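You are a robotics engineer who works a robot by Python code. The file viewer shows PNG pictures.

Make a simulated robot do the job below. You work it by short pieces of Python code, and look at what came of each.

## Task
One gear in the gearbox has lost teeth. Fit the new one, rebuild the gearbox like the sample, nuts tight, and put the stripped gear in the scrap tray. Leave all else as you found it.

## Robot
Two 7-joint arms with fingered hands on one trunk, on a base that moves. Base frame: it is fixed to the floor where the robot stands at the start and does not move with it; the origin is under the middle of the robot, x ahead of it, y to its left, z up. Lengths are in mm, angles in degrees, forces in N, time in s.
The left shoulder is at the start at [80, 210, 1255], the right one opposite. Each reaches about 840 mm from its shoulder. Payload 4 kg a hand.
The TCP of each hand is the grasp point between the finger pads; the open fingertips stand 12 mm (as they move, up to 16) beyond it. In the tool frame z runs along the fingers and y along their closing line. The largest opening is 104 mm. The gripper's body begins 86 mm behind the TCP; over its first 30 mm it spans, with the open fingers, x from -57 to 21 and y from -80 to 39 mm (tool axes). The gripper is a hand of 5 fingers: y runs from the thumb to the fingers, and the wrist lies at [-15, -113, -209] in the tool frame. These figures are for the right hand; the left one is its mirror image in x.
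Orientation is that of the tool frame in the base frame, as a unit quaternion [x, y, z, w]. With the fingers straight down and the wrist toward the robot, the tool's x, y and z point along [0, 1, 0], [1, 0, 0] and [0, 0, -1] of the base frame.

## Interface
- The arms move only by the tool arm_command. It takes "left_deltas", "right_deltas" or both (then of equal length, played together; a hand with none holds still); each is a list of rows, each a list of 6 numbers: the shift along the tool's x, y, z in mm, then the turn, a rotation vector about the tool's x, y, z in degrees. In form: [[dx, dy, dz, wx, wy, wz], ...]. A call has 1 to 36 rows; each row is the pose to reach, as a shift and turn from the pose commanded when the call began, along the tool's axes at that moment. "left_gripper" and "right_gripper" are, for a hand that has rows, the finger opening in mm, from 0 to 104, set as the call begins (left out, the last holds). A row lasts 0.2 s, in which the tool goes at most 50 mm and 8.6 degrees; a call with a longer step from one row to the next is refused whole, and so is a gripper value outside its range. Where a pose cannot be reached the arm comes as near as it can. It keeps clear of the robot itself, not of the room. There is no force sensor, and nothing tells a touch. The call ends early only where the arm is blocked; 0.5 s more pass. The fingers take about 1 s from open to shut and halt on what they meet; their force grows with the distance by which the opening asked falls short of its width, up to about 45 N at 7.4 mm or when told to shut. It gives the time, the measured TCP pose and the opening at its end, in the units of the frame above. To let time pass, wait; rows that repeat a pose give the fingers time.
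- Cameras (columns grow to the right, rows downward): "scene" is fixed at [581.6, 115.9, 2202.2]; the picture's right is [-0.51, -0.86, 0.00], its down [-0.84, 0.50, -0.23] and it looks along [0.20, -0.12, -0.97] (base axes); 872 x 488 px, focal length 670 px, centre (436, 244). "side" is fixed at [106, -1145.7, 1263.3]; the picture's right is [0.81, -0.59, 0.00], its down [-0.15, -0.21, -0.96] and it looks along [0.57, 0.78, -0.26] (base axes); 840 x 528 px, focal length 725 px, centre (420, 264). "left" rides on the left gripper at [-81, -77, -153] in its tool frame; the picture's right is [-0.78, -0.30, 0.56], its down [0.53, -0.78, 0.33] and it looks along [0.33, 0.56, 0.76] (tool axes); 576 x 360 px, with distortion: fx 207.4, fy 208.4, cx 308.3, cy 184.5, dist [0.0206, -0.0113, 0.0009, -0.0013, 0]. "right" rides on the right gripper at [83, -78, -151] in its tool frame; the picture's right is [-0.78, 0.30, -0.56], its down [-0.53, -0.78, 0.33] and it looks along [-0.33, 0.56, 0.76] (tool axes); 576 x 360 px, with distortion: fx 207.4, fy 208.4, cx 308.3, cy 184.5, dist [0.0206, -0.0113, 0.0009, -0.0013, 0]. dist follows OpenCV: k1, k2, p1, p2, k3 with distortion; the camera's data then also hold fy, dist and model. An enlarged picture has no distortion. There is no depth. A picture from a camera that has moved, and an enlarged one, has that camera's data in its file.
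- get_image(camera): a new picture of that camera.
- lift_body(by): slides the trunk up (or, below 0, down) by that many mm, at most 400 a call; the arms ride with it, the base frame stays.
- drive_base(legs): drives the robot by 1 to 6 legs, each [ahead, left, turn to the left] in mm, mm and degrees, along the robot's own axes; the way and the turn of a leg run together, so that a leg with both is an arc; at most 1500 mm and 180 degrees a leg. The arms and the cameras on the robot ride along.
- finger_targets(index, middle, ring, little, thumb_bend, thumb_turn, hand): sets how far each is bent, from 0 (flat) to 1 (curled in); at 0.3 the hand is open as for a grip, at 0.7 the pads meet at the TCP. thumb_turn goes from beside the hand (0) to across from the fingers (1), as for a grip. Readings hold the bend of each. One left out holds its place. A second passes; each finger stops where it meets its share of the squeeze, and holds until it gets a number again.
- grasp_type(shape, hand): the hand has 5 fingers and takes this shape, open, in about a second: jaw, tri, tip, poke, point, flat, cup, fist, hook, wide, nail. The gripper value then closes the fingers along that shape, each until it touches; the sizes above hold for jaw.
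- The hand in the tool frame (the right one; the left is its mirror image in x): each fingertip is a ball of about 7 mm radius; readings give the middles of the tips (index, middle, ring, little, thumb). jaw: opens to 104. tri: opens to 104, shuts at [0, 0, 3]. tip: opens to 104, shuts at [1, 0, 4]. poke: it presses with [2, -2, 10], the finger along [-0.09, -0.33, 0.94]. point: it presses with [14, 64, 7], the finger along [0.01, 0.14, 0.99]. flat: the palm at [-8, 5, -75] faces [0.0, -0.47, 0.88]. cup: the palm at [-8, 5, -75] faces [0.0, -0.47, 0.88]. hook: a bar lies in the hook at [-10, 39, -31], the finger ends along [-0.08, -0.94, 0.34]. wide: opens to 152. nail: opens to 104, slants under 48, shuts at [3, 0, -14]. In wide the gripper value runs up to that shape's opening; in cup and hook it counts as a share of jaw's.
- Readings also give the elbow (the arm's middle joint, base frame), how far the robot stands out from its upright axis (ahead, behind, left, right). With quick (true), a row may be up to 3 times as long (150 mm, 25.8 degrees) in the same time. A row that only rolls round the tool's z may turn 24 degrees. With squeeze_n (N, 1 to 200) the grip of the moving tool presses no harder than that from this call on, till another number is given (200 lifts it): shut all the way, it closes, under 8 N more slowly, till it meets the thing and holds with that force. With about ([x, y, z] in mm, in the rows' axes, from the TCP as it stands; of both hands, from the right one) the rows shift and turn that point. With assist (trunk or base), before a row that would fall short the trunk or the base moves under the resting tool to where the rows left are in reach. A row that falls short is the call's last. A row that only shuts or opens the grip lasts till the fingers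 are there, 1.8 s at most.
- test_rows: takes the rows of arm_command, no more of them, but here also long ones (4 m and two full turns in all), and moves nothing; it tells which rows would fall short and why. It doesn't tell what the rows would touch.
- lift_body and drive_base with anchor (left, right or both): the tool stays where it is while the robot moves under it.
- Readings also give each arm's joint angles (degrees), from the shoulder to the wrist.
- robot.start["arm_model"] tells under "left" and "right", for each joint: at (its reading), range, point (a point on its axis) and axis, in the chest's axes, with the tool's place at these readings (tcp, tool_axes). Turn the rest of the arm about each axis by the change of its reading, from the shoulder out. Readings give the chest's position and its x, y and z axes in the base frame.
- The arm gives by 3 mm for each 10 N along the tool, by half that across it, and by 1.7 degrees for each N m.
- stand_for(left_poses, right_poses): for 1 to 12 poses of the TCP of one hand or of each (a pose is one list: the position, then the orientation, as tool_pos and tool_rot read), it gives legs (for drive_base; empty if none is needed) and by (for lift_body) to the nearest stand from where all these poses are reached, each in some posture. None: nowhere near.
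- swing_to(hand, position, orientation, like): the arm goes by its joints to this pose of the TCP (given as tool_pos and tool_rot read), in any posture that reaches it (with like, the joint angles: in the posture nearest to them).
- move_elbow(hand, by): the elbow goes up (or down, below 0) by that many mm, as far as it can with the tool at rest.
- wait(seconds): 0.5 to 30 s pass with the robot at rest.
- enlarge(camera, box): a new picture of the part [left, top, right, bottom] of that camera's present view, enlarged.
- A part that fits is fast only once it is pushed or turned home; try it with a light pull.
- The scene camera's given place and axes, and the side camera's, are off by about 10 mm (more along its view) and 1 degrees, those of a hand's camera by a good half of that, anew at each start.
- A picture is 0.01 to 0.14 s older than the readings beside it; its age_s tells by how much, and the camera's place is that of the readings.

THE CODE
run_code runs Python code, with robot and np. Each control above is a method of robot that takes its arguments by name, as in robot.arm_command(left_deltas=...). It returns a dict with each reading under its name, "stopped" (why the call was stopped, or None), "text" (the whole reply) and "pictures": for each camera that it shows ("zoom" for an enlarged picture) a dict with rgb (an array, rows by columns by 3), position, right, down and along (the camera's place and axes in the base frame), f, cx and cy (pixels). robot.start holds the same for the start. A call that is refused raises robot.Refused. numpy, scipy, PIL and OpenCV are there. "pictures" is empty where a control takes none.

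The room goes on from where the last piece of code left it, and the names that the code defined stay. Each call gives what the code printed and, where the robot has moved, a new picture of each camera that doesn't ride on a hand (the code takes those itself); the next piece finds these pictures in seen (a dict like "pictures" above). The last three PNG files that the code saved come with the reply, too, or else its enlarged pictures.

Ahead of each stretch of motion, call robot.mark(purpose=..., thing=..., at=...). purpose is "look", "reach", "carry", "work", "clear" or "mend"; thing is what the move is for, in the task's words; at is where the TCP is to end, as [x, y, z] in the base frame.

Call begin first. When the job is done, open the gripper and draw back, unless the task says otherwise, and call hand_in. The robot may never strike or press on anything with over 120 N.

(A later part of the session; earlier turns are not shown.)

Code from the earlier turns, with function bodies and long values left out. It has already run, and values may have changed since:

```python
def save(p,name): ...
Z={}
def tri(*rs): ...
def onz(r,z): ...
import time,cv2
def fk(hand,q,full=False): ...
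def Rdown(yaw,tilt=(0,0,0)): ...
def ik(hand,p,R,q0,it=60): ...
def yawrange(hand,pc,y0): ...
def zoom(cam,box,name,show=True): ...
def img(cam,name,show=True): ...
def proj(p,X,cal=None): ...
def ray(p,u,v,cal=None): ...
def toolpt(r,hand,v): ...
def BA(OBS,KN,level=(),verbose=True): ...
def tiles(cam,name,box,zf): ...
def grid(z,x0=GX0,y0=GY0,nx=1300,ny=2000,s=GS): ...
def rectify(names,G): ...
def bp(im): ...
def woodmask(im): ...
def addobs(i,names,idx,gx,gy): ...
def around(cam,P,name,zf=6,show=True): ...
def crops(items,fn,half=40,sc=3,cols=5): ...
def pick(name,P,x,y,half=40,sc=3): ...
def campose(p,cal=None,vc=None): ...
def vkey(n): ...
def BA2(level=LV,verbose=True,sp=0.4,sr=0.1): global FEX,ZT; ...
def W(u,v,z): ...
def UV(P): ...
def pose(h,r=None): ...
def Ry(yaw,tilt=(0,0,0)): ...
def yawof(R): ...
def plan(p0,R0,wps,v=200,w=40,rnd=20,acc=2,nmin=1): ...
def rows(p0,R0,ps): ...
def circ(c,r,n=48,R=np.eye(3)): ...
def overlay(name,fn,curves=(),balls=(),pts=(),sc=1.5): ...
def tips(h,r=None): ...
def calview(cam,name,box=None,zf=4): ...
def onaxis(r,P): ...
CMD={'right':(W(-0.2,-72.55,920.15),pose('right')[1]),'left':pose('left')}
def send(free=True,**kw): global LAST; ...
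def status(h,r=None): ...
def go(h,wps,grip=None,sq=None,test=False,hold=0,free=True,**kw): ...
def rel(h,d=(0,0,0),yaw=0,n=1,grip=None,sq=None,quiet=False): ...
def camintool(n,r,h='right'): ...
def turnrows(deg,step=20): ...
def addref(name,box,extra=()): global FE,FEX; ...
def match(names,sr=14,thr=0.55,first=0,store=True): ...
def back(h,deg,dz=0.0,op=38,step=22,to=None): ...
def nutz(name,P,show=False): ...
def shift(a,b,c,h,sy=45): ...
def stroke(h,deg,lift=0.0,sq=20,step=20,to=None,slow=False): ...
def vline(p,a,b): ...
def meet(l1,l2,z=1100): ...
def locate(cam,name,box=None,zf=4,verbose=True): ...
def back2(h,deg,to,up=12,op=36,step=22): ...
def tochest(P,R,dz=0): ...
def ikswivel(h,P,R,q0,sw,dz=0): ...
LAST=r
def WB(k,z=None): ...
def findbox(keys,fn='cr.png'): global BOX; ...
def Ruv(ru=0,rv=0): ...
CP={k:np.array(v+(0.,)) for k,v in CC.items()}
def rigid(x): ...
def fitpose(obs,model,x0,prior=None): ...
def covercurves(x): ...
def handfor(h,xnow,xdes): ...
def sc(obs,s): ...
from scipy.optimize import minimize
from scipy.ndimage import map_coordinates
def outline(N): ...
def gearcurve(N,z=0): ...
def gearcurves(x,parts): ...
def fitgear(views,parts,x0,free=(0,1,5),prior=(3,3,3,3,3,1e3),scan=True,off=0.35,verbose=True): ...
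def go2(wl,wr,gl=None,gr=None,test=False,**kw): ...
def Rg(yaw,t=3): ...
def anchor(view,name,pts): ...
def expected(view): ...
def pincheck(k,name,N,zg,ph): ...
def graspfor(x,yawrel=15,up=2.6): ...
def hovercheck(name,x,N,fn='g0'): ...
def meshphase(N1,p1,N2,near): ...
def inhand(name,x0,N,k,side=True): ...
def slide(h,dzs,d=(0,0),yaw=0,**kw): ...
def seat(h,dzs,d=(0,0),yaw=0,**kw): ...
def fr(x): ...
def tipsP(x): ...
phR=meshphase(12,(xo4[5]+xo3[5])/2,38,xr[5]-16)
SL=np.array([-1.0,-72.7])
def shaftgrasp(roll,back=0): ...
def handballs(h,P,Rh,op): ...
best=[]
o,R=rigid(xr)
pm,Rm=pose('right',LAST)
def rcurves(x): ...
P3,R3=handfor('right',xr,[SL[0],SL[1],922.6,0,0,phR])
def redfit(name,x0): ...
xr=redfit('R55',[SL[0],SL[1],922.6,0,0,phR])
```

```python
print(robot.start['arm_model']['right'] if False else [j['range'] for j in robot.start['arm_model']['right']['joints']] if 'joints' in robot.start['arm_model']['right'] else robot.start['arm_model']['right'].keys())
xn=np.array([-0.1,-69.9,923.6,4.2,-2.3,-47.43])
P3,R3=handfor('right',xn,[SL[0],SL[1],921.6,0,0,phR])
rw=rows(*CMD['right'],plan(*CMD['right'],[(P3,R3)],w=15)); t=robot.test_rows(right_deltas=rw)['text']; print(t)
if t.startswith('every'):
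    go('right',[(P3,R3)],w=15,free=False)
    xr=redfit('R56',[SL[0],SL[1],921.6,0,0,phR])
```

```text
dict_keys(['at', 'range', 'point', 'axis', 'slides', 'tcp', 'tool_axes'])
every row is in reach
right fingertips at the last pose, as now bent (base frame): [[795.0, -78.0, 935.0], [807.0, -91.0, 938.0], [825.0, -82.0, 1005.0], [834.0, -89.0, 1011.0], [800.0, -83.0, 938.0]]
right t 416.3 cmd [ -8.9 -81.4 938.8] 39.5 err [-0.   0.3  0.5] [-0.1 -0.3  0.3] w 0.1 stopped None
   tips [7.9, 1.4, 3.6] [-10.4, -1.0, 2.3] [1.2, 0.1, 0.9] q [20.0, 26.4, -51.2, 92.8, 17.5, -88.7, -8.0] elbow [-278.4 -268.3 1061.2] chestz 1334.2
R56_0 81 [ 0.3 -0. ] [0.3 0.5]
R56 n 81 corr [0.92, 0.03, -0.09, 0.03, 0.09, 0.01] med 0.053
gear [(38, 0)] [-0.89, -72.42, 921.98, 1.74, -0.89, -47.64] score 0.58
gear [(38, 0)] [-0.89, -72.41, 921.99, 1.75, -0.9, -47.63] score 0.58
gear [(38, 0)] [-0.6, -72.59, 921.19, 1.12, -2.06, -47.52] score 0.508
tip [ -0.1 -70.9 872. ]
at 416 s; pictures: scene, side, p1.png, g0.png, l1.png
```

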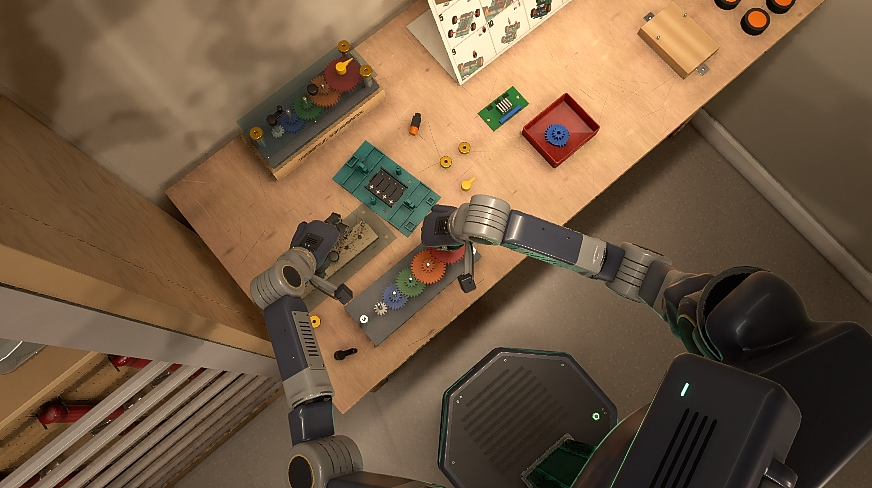

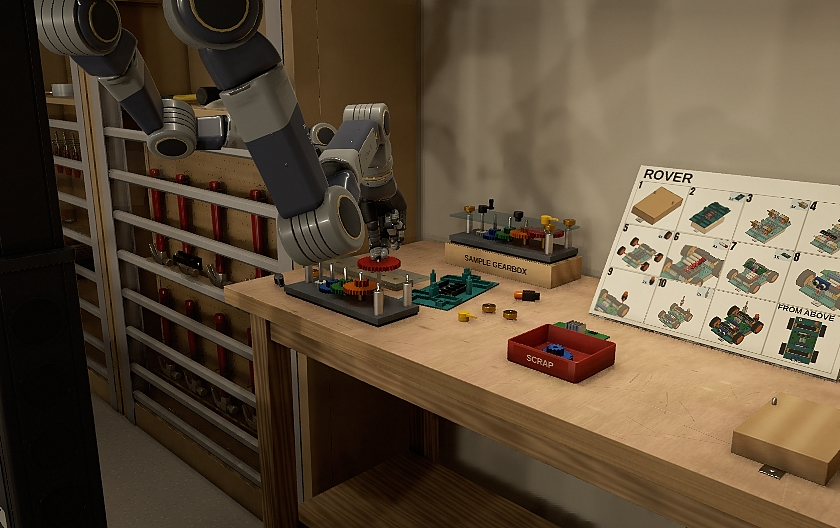

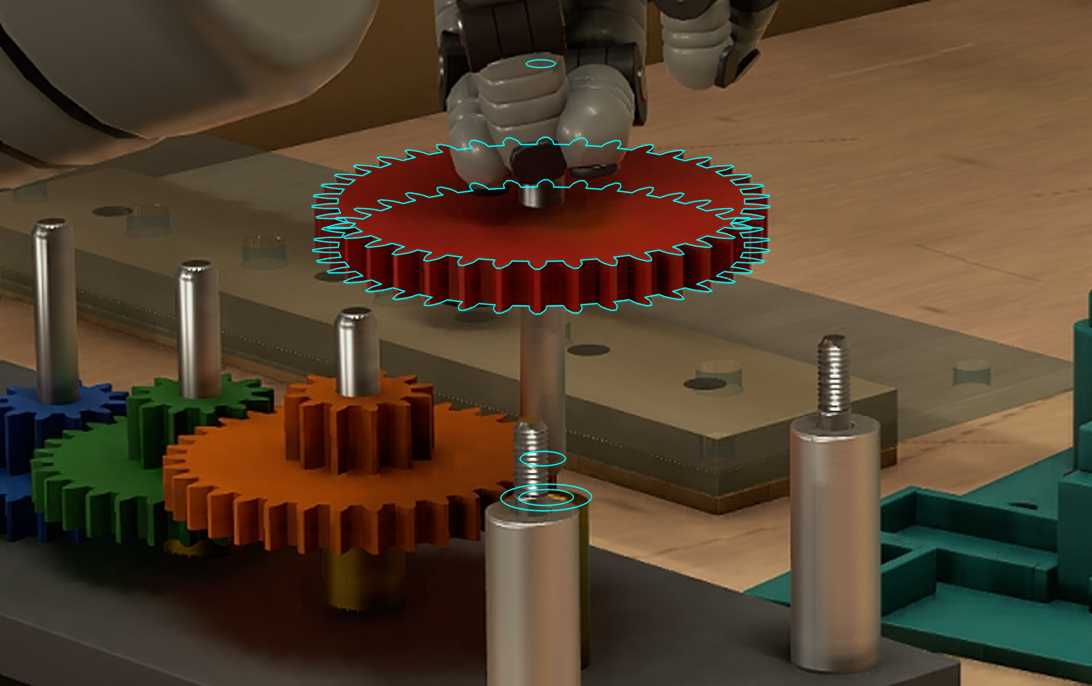

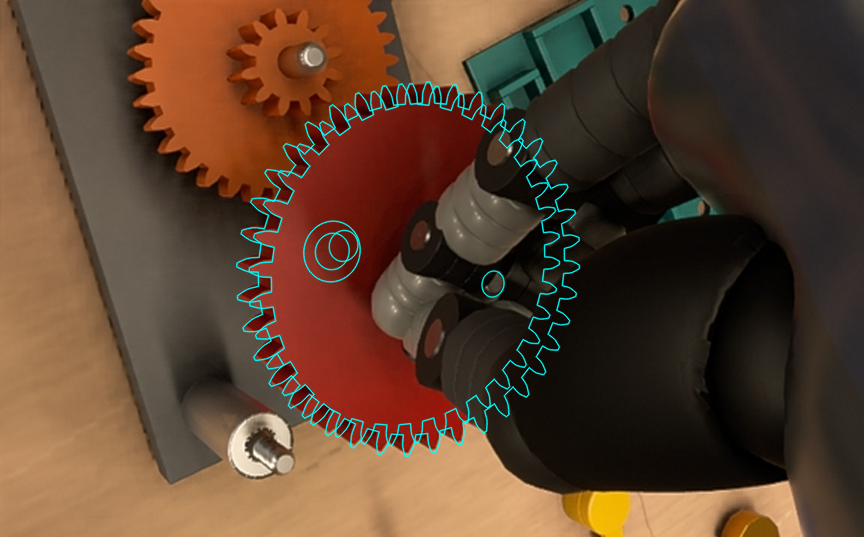

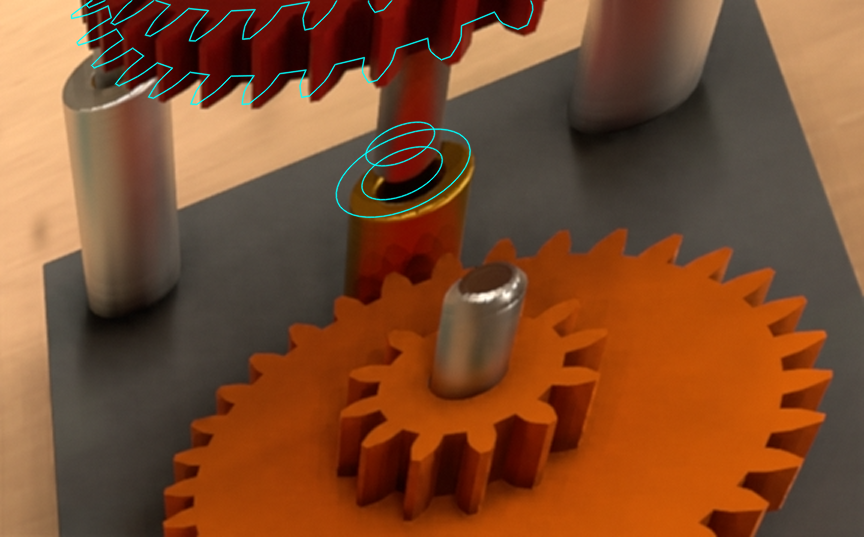

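```python
xn=xr.copy()
steps=[(0,-0.8,-1.5,0.0),(-2.5,-0.8,-1.5,0.0),(-6,-0.7,-1.4,0.1),(-11,-0.5,-1.1,0.3),(-17,-0.3,-0.8,0.55),(-24,-0.1,-0.5,0.8),(-30,0,-0.3,1),(-33,0,-0.3,1)]
poses=[handfor('right',xn,[xn[0]+du,xn[1]+dv,xn[2]+dz,xn[3]*(1-f),xn[4]*(1-f),phR]) for dz,du,dv,f in steps]
send(free=False,right_deltas=rows(*CMD['right'],poses)); status('right')
locate('left','L55',box=[250,0,576,360])
xr=redfit('R57',[SL[0],SL[1],xn[2]-33,0,0,phR])
```

```text
right t 418.2 cmd [ -8.6 -81.2 906.2] 39.4 err [ 0.3  0.8 -0.8] [ 0.1 -0.1 -0.1] w 0.1 stopped None
   tips [7.9, 1.4, 3.6] [-10.4, -1.0, 2.3] [1.6, 0.6, 1.1] q [20.1, 25.7, -53.7, 87.6, 16.3, -84.4, -7.7] elbow [-281.3 -271.  1057. ] chestz 1335.0
L55_0 54 [-0.5  0.7] [0.3 0.6]
L55 n 54 corr [0.46, 0.13, -0.16, -0.07, 0.01, 0.01] med 0.052
R57_0 67 [-0.6  1. ] [0.3 0.5]
R57 n 67 corr [0.69, -0.54, -0.05, -0.05, -0.03, 0.05] med 0.068
gear [(38, 0)] [-0.7, -72.63, 887.69, 0.26, 0.34, -47.5] score 0.6
gear [(38, 0)] [-0.7, -72.62, 887.69, 0.26, 0.34, -47.5] score 0.6
gear [(38, 0)] [-0.71, -72.63, 887.69, 0.26, 0.34, -47.5] score 0.6
tip [ -1.  -72.4 837.7]
at 418 s; pictures: scene, side, p1.png, g0.png, l1.png
```

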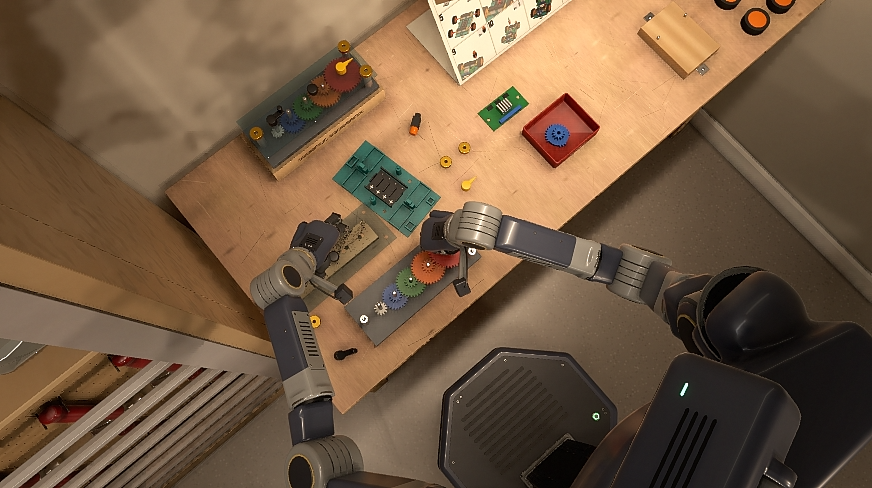

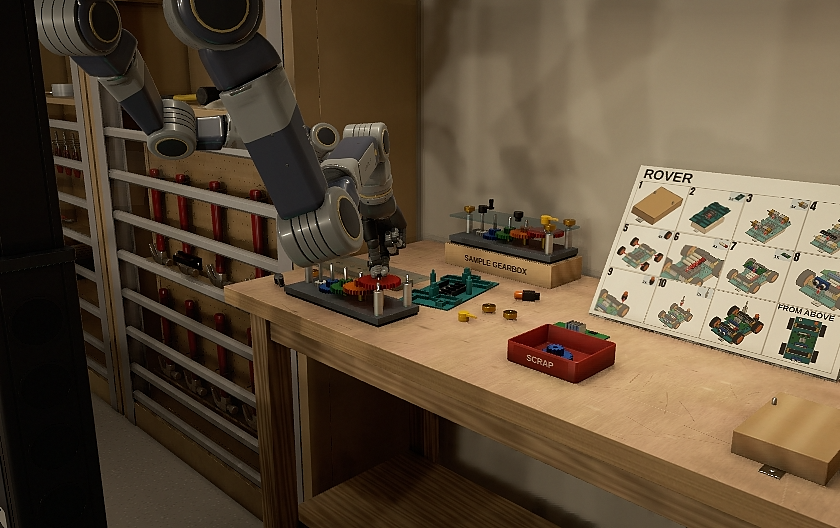

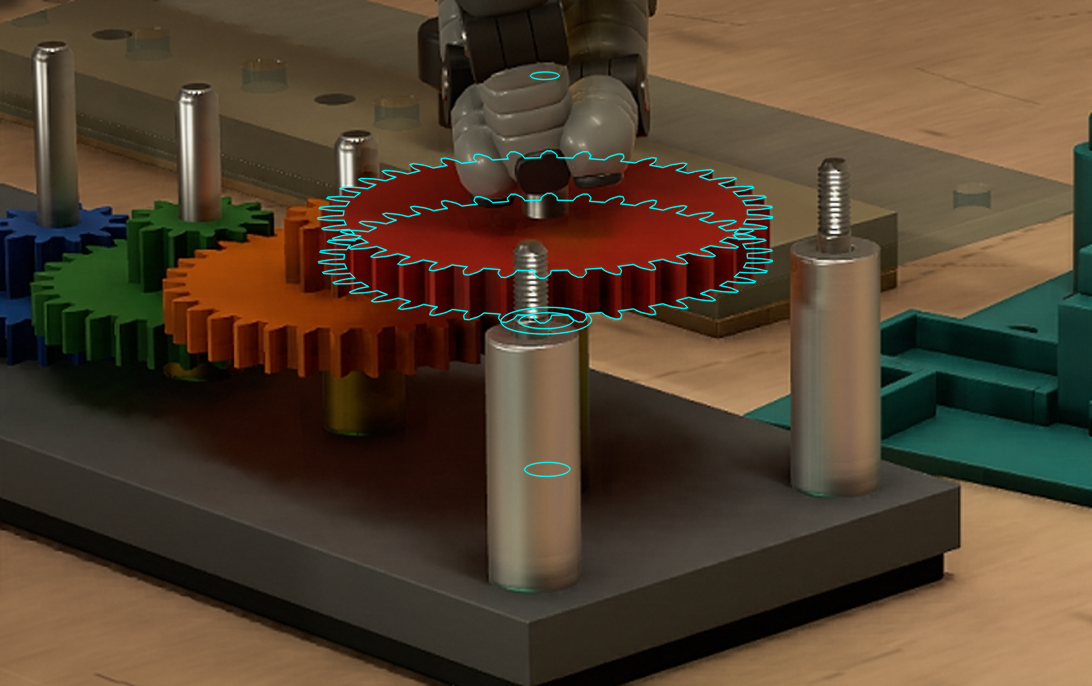

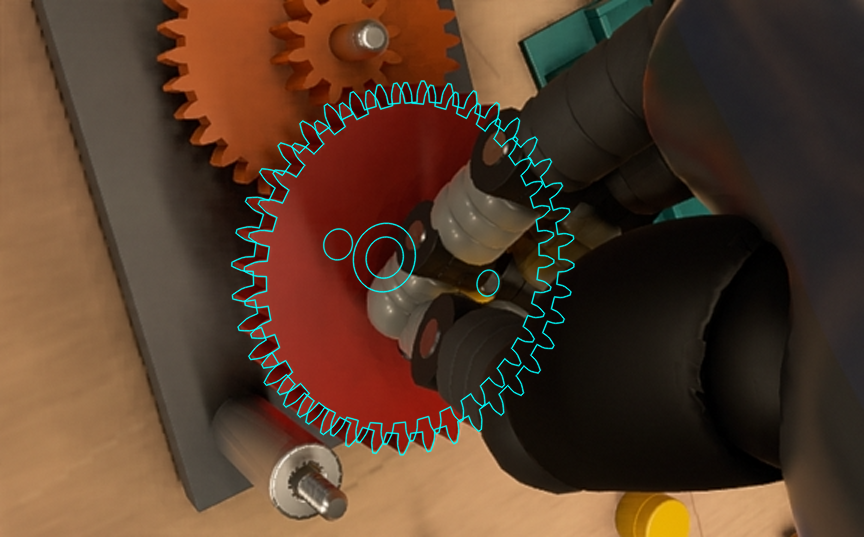

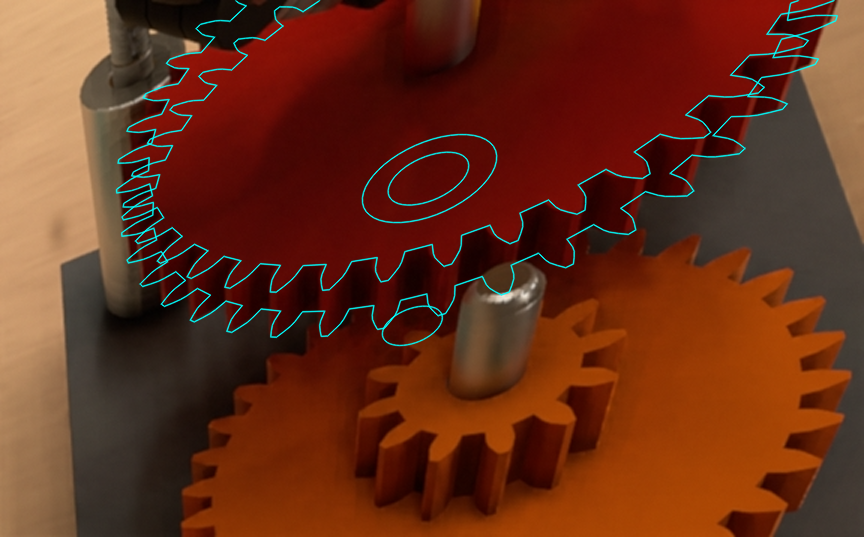

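```python
slide('right',[-1.5,-3.5,-6,-8.5,-10.5,-11.7],d=(0.1,0))
locate('left','L55',box=[250,0,576,360])
xr=redfit('R58',[SL[0],SL[1],876.2,0,0,phR])
```

```text
right t 420.1 cmd [ -8.5 -81.2 894.5] 39.4 err [-0.2  0.7 -0.3] [0.  0.1 0.1] w 0.1 stopped None
   tips [7.9, 1.4, 3.6] [-10.4, -1.0, 2.3] [1.6, 0.6, 1.1] q [20.3, 24.7, -53.9, 86.3, 15.6, -82.5, -8.2] elbow [-286.2 -268.2 1057.4] chestz 1335.0
L55_0 54 [-0.4  0.6] [0.3 0.6]
L55 n 54 corr [0.34, 0.2, -0.27, -0.07, -0.0, 0.0] med 0.046
R58_0 57 [ 0.3 -1.5] [0.6 0.6]
R58 n 57 corr [-0.59, -0.16, 0.04, 0.1, 0.11, -0.02] med 0.059
gear [(38, 0)] [-0.87, -72.48, 876.39, 0.36, -0.47, -47.78] score 0.588
gear [(38, 0)] [-1.13, -72.4, 876.8, 0.77, 0.04, -47.86] score 0.541
gear [(38, 0)] [-0.66, -72.57, 875.74, 1.42, -1.03, -47.51] score 0.533
tip [ -0.5 -71.8 826.4]
at 420 s; pictures: scene, side, p1.png, g0.png, l1.png
```

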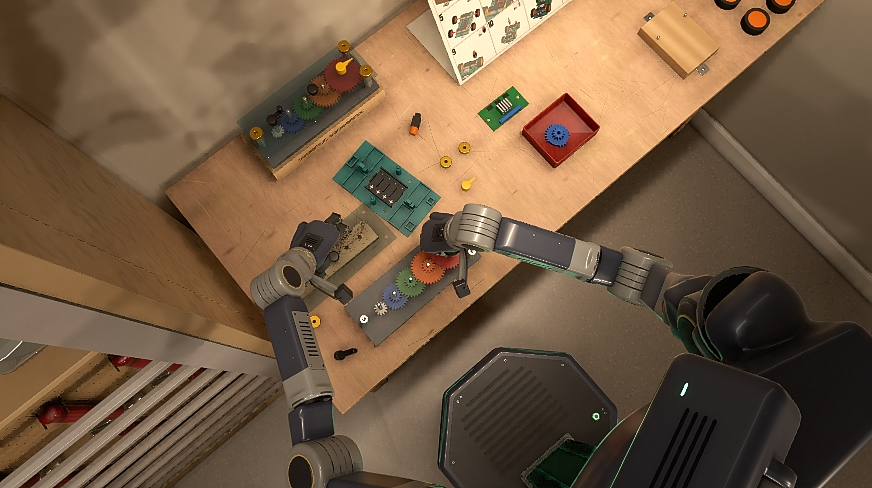

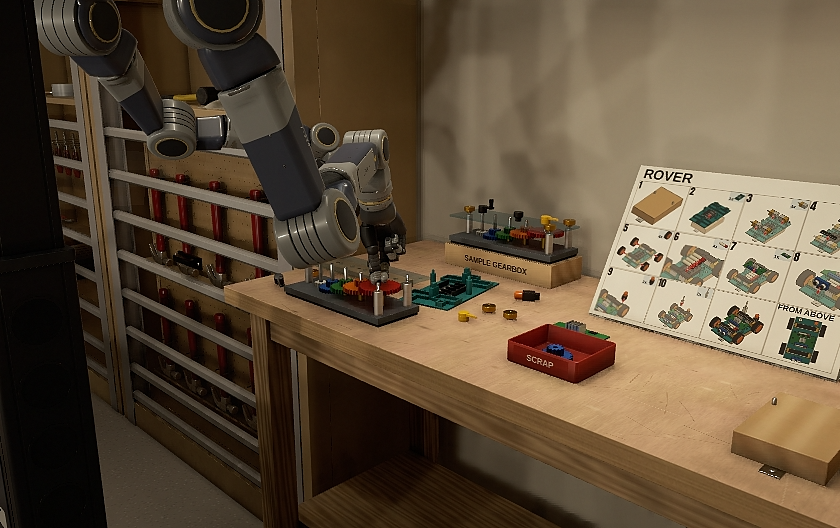

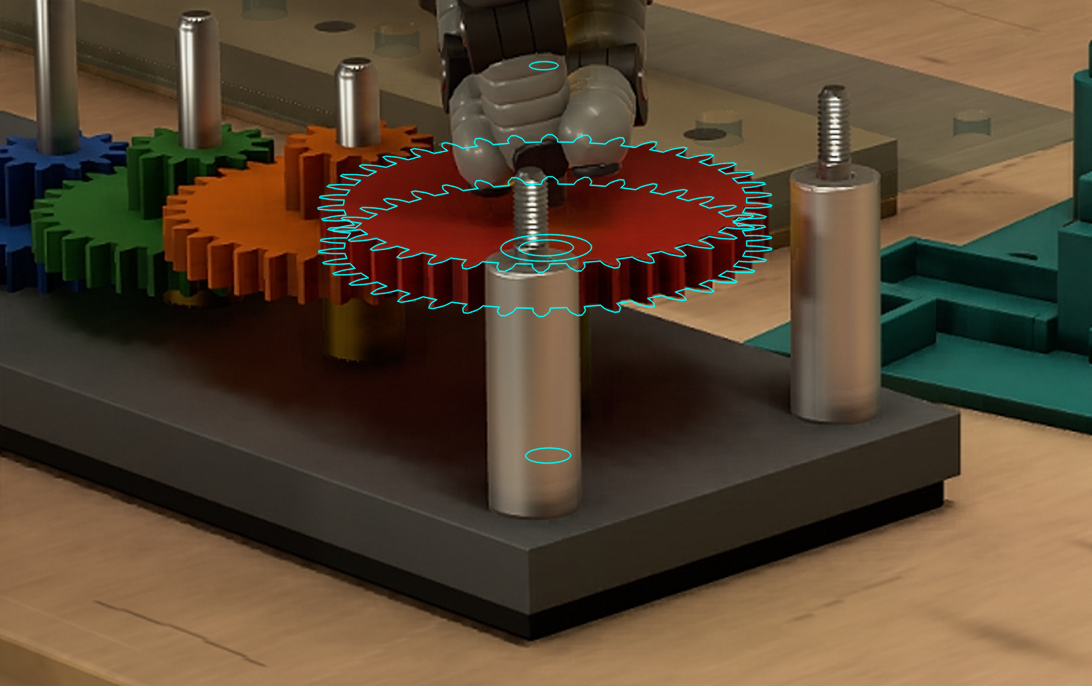

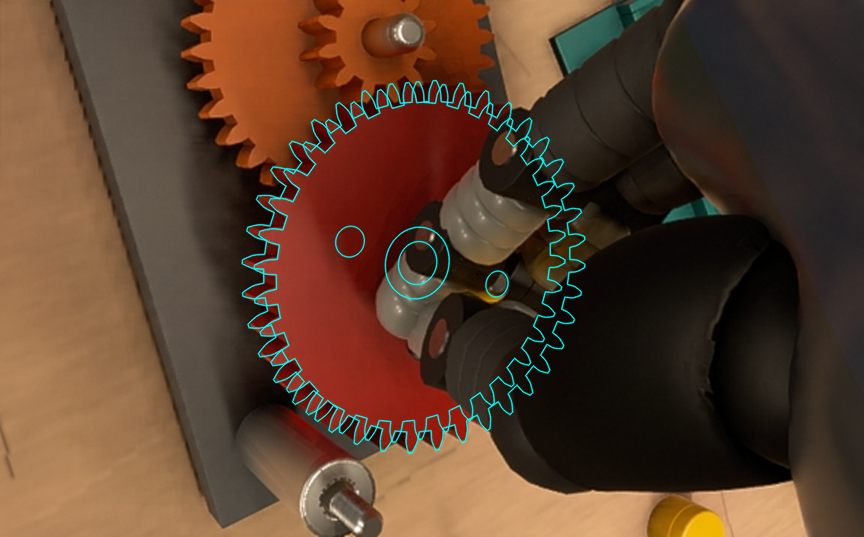

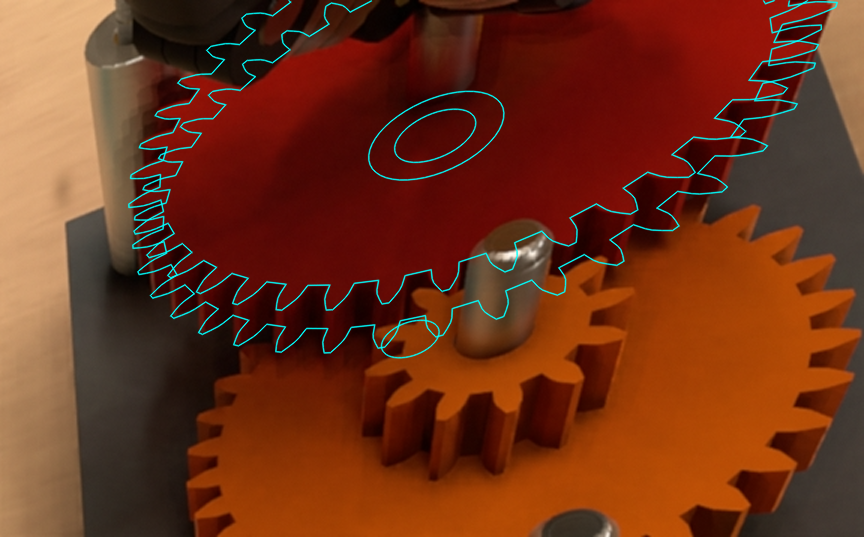

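```python
pR,RR=CMD['right']; yh=RR[:,1]*[1,1,0]; yh/=np.linalg.norm(yh)
robot.mark(purpose='clear',thing='output shaft',at=[float(v) for v in pR-18*yh+[0,0,8]])
poses=[(pR-a*yh+[0,0,b],RR) for a,b in ((2.5,0),(6,0.5),(10,2),(14,4.5),(18,8))]
send(free=False,right_deltas=rows(pR,RR,poses)); status('right')
around('side',W(*SL,885),'p1',10,False); locate('left','L55',box=[250,0,576,360]); around('left',W(*SL,890),'l1',3.5,False); Z['l1']['view']='L55'
x=fitgear(['p1','l1'],[(38,0)],np.r_[SL,875.9,0,0,phR],free=(0,1,2,3,4,5),scan=False)
overlay('p1','p1.png',rcurves(x),sc=1.3); overlay('l1','l1.png',rcurves(x),sc=1.5)
```

```text
right t 421.6 cmd [-22.4 -92.6 902.5] 39.4 err [ 1.1 -0.9  0.7] [ 0.1 -0.1 -0. ] w 0.1 stopped None
   tips [7.3, 1.9, 2.4] [-10.4, -1.0, 2.3] [1.6, 0.6, 1.1] q [23.9, 21.7, -54.2, 91.0, 14.2, -85.0, -10.7] elbow [-297.  -269.4 1052.2] chestz 1335.0
L55_0 54 [-0.5  0.8] [0.3 0.6]
L55 n 54 corr [0.43, 0.24, -0.16, -0.08, 0.01, 0.0] med 0.052
gear [(38, 0)] [-0.25, -72.4, 875.34, 0.02, 0.04, -45.83] score 0.712
at 422 s; pictures: scene, side, p1.png, l1.png
```

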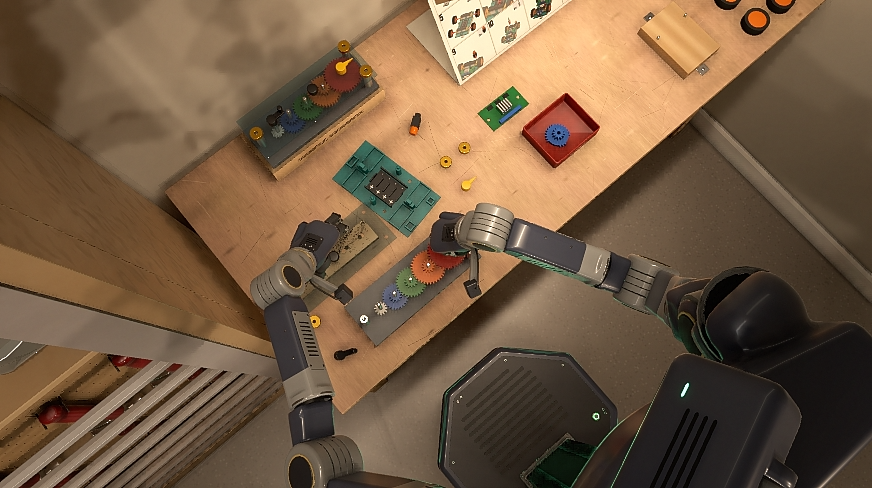

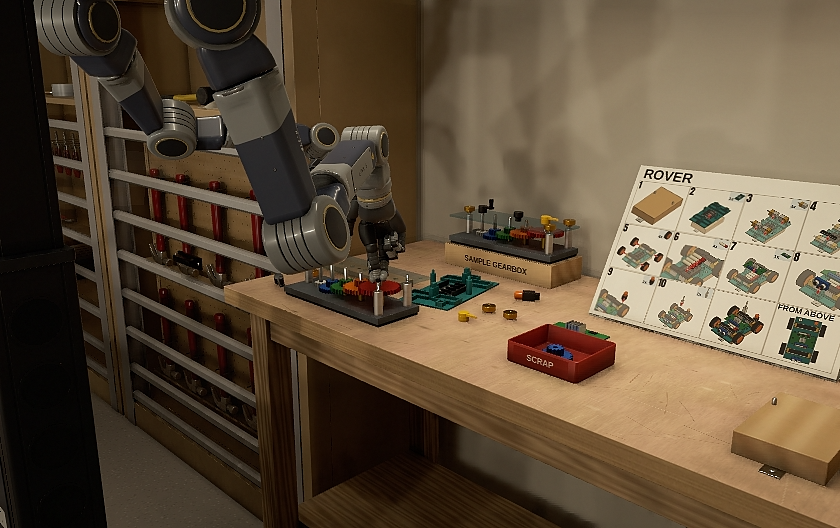

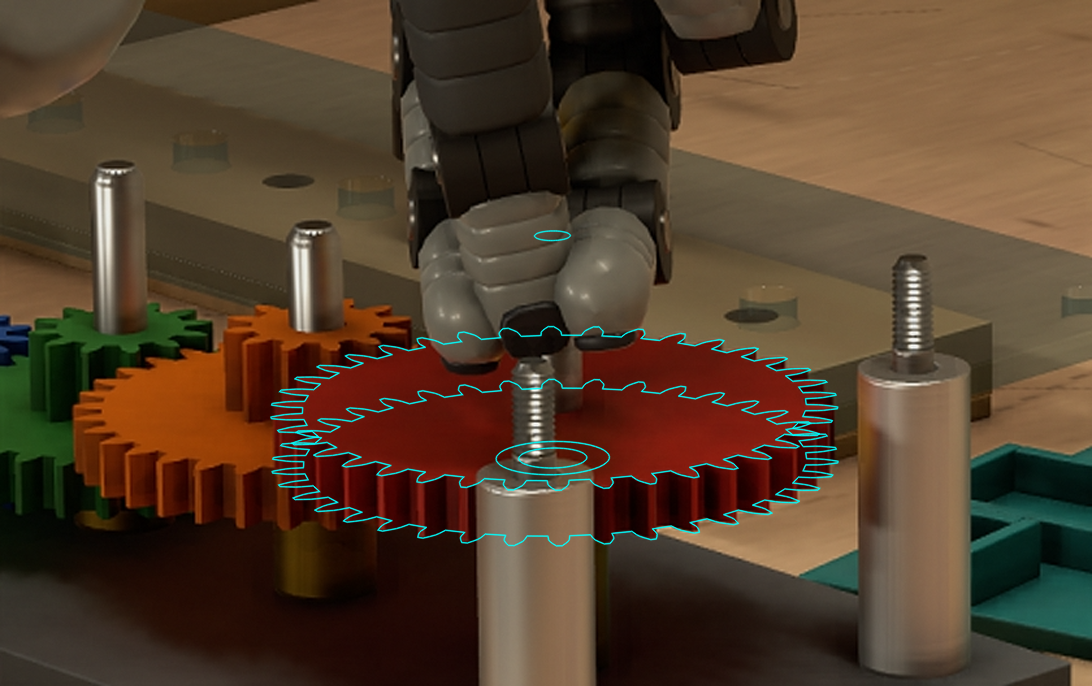

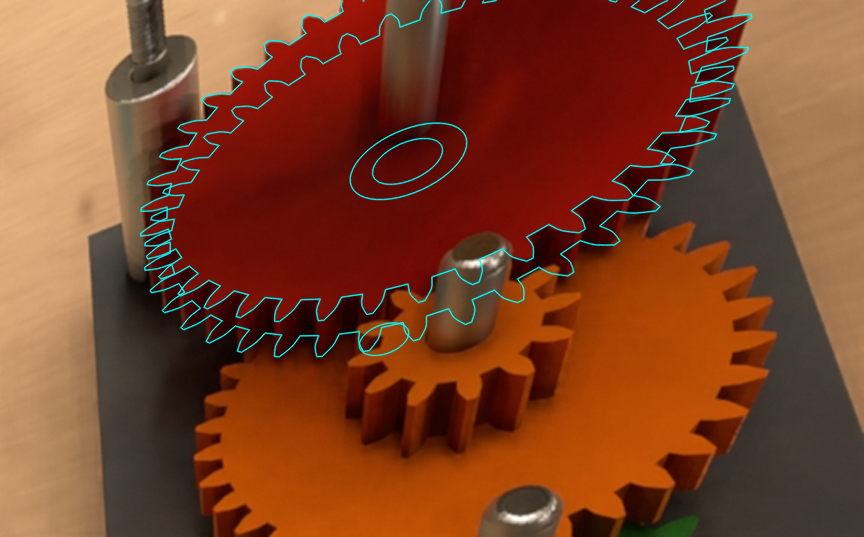

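```python
print({k:np.round(v,1).tolist() for k,v in CP.items()})
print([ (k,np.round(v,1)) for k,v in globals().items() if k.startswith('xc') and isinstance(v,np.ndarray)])
locate('left','L56'); around('left',W(141,110,860),'l1',2.2,False); Z['l1']['view']='L56'
xc=np.array([141,110,840.3,0,0,2.0])
around('scene',W(141,127,840),'s1',3.6,False); around('side',W(141,100,840),'p1',7,False)
overlay('l1','l1.png',covercurves(xc),tips('left'),sc=1.6); overlay('s1','s1.png',covercurves(xc),sc=1.4); overlay('p1','p1.png',covercurves(xc),sc=1.3)
```

```text
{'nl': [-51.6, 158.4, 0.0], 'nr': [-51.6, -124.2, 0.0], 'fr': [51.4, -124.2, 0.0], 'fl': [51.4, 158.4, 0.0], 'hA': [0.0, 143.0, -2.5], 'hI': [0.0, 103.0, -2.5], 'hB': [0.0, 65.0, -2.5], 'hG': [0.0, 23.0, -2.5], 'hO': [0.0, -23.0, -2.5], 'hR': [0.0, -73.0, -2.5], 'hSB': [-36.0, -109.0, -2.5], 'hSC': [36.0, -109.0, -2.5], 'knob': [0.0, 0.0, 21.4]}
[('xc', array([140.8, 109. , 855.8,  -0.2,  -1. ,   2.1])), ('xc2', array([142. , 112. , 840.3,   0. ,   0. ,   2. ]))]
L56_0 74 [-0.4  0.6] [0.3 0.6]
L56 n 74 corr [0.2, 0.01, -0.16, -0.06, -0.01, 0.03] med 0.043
at 422 s; pictures: l1.png, s1.png, p1.png
```

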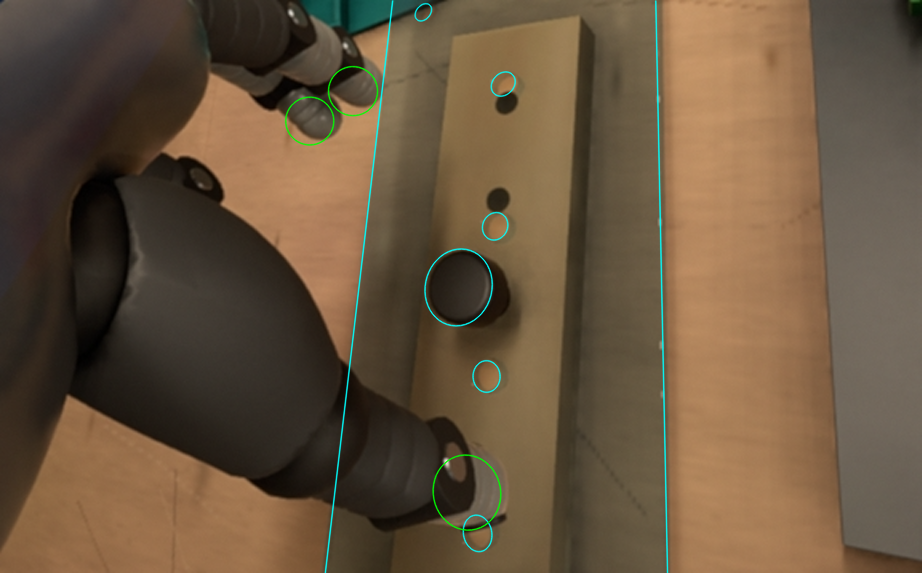

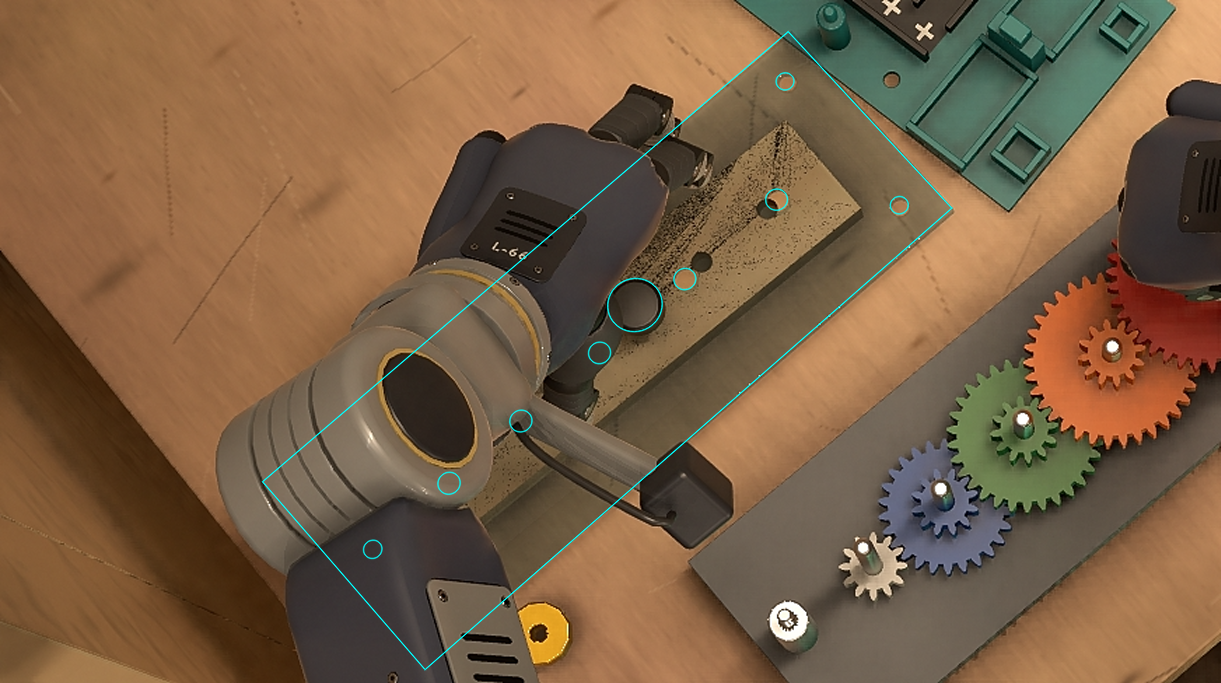

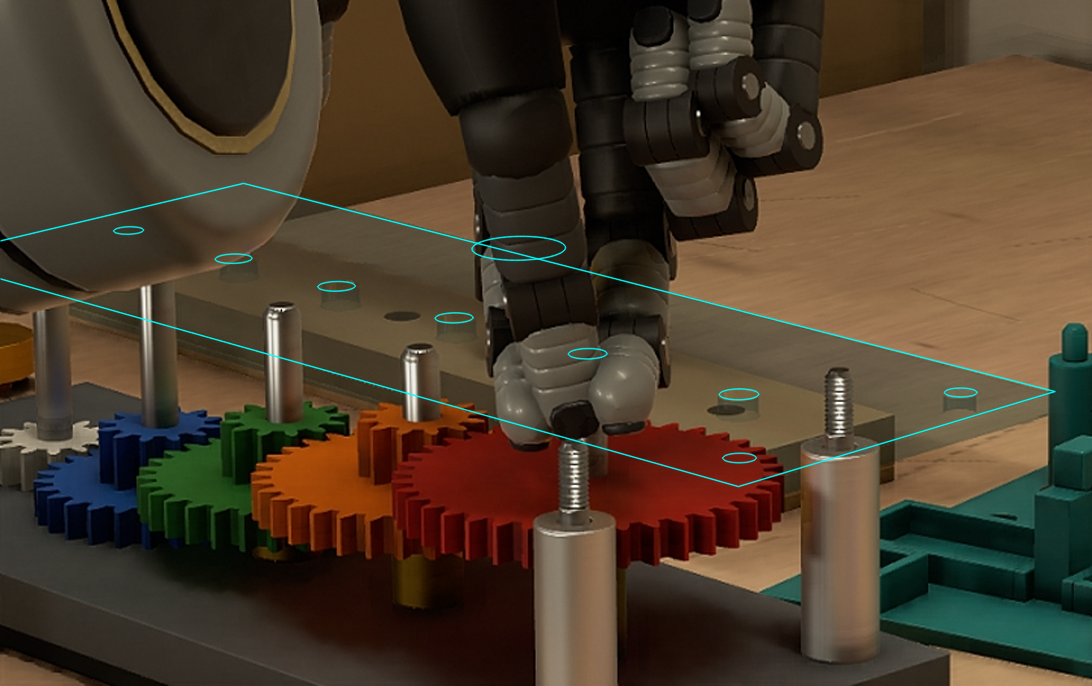

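```python
around('scene',W(155,-230,833),'s2',12,True)
p=Z['s2']; im=p['rgb'].astype(float)
def nutcentre(name,c,z=833.3):
    p=Z[name]; g=cv2.GaussianBlur(p['rgb'].astype(np.float32),(0,0),1.0); f=np.log(g+8)
    def sc(x):
        t=0
        for r in (13,3.2):
            a=proj(p,circ(W(x[0],x[1],z),r-0.5)); b=proj(p,circ(W(x[0],x[1],z),r+0.5))
            sa=np.stack([map_coordinates(f[...,k],[a[:,1]-.5,a[:,0]-.5],order=1) for k in range(3)],1); sb=np.stack([map_coordinates(f[...,k],[b[:,1]-.5,b[:,0]-.5],order=1) for k in range(3)],1)
            t+=np.tanh(np.linalg.norm(sa-sb,axis=1)/0.6).mean()
        return -t
    c=min(([c[0]+a,c[1]+b] for a in np.arange(-5,5.1,0.5) for b in np.arange(-5,5.1,0.5)),key=sc)
    return minimize(sc,c,method='Nelder-Mead',options=dict(initial_simplex=np.array(c)+[[0,0],[.3,0],[0,.3]])).x
NUT={'C':nutcentre('s2',(155,-205)),'B':nutcentre('s2',(155,-258))}; print(NUT)
overlay('s2','s2.png',[circ(W(*NUT[k],833.3),r) for k in NUT for r in (13,3.2)],sc=1.2)
xc=fitpose([('l1','knob',460/1.6,288/1.6),('s1','knob',636/1.4,305/1.4),('s1','fr',788/1.4,32/1.4),('s1','nr',953/1.4,210/1.4),('p1','fr',1054/1.3,392/1.3)],CP,xc,prior=(5,5,.1,.1,.1,3))
pR,RR=CMD['right']
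wr=[(pR+[0,0,35],Ry(45)),(W(70,-160,935),Ry(80)),(W(*NUT['C'],872),Ry(110))]
wl=[(W(xc[0],xc[1],884),Ry(-60))]
go2(wl,wr,test=True)
```

```text
{'C': array([ 154.9, -204.3]), 'B': array([ 153.4, -255.8])}
pose [140.5, 110.03, 840.3, 0.0, -0.0, 2.04] res [-0.2, -0.3, -0.1, 0.4, 0.3, 0.2, -0.2, -0.4, -0.1, -0.0, -0.1, 0.0, -0.0, 0.0, -0.0, 0.0]
12 right hand would fall short: row 11, 12 (row 11: joint 4 at its end (1 is at the shoulder); short by 23.0 mm and 6.0 degrees; the last pose is in reach with the trunk moved by -250.0 mm; with assist the robot looks for a place from which the rows are in reach)
left fingertips at the last pose, as now bent (base frame): [[947.0, 83.0, 880.0], [960.0, 94.0, 880.0], [935.0, 150.0, 939.0], [943.0, 158.0, 946.0], [886.0, 172.0, 881.0]]
right fingertips at the last pose, as now bent (base frame): [[973.0, -182.0, 869.0], [991.0, -176.0, 870.0], [1005.0, -171.0, 938.0], [1016.0, -166.0, 943.0], [980.0, -179.0, 871.0]]
at 422 s; pictures: scene, side, s2.png
```

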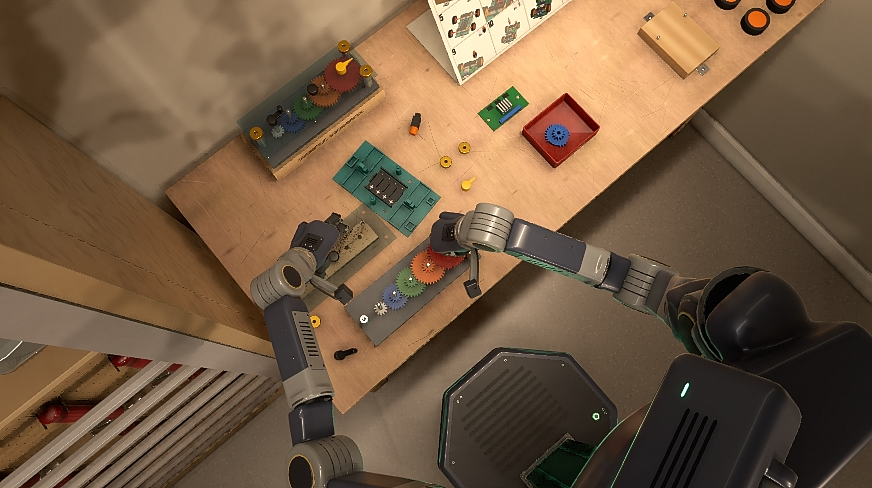

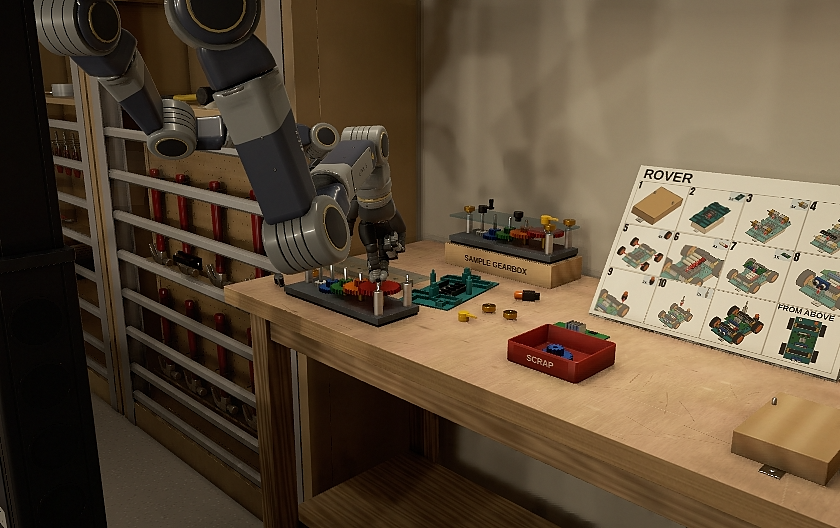

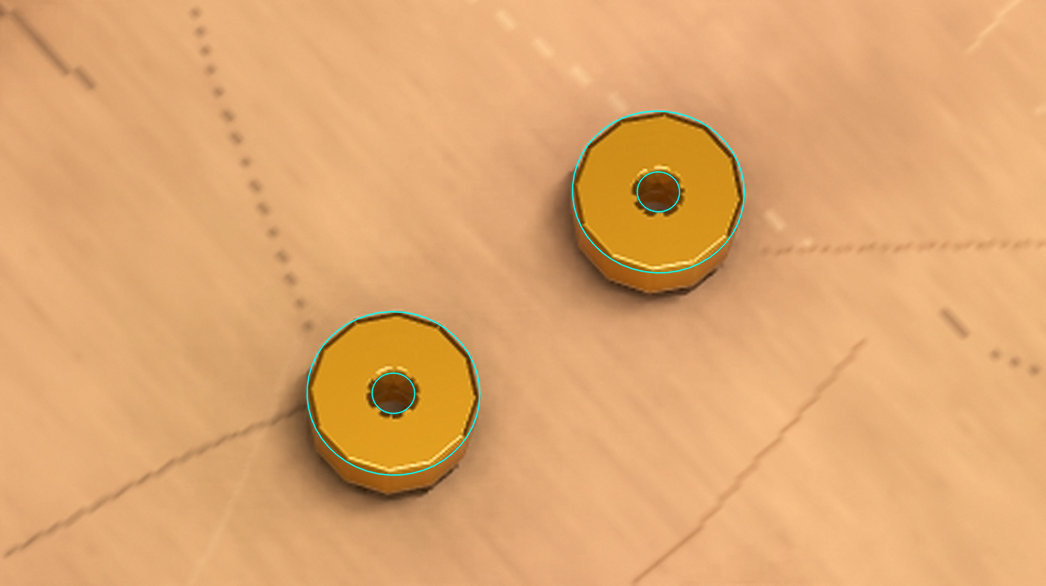

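```python
for yw in (70,60,50,40):
    wr=[(pR+[0,0,35],Ry(42)),(W(70,-160,935),Ry(yw-8)),(W(*NUT['C'],872),Ry(yw))]
    rw=rows(pR,RR,plan(pR,RR,wr+[(W(*NUT['C'],826),Ry(yw+6))])); t=robot.test_rows(right_deltas=rw)['text']; print(yw,t[:150])
    if t.startswith('every'): break
robot.mark(purpose='reach',thing='cover knob',at=[float(v) for v in W(xc[0],xc[1],854.3)])
wl=[(W(xc[0],xc[1],876),Ry(-60))]
# the right fingers open once they are above the shaft
pL,RL=CMD['left']; pr_=plan(pR,RR,wr); pl_=plan(pL,RL,wl,nmin=len(pr_))
send(left_deltas=rows(pL,RL,pl_),right_deltas=rows(pR,RR,pr_),left_gripper=32); status('left'); status('right')
locate('left','L57'); around('left',W(141,110,860),'l1',3.2,False); Z['l1']['view']='L57'
overlay('l1','l1.png',covercurves(xc),tips('left'),sc=1.6)
around('side',W(141,110,860),'p1',10,False); overlay('p1','p1.png',covercurves(xc),tips('left'),sc=1.3)
```

```text
70 right hand would fall short: row 11 (row 11: joint 4 at its end (1 is at the shoulder); short by 20.0 mm and 3.0 degrees; the last pose is in reach wi
60 every row is in reach
right fingertips at the last pose, as now bent (base frame): [[974.0, -176.0, 823.0], [991.0, -183.0, 824.0], [1004.0, -190.0, 8
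left t 424.1 cmd [140.4 110.  876. ] -60.0 err [-0.5 -0.1  0.1] [-0.1 -0.1 -0. ] w 32.7 stopped None
   tips [-7.9, 23.1, 3.2] [8.8, 23.1, 4.0] [0.5, -24.2, 3.9] q [25.1, 51.6, -68.4, 45.3, 79.6, -51.4, -56.5] elbow [-179.9  322.  1141.8] chestz 1335.7
right t 424.1 cmd [ 155.3 -204.4  872.4] 60.1 err [ 1.5 -0.5  1.5] [ 0.2 -0.2  0.1] w 0.1 stopped None
   tips [7.3, 1.9, 2.4] [-10.4, -1.0, 2.3] [1.6, 0.6, 1.1] q [22.2, 49.5, -36.5, 33.4, 64.3, -64.2, -75.4] elbow [-189.2 -306.3 1126.2] chestz 1335.7
L57_0 60 [0.6 0.3] [0.6 0.6]
L57 n 60 corr [0.14, 0.08, 0.17, -0.0, 0.04, 0.08] med 0.064
at 424 s; pictures: scene, side, l1.png, p1.png
```

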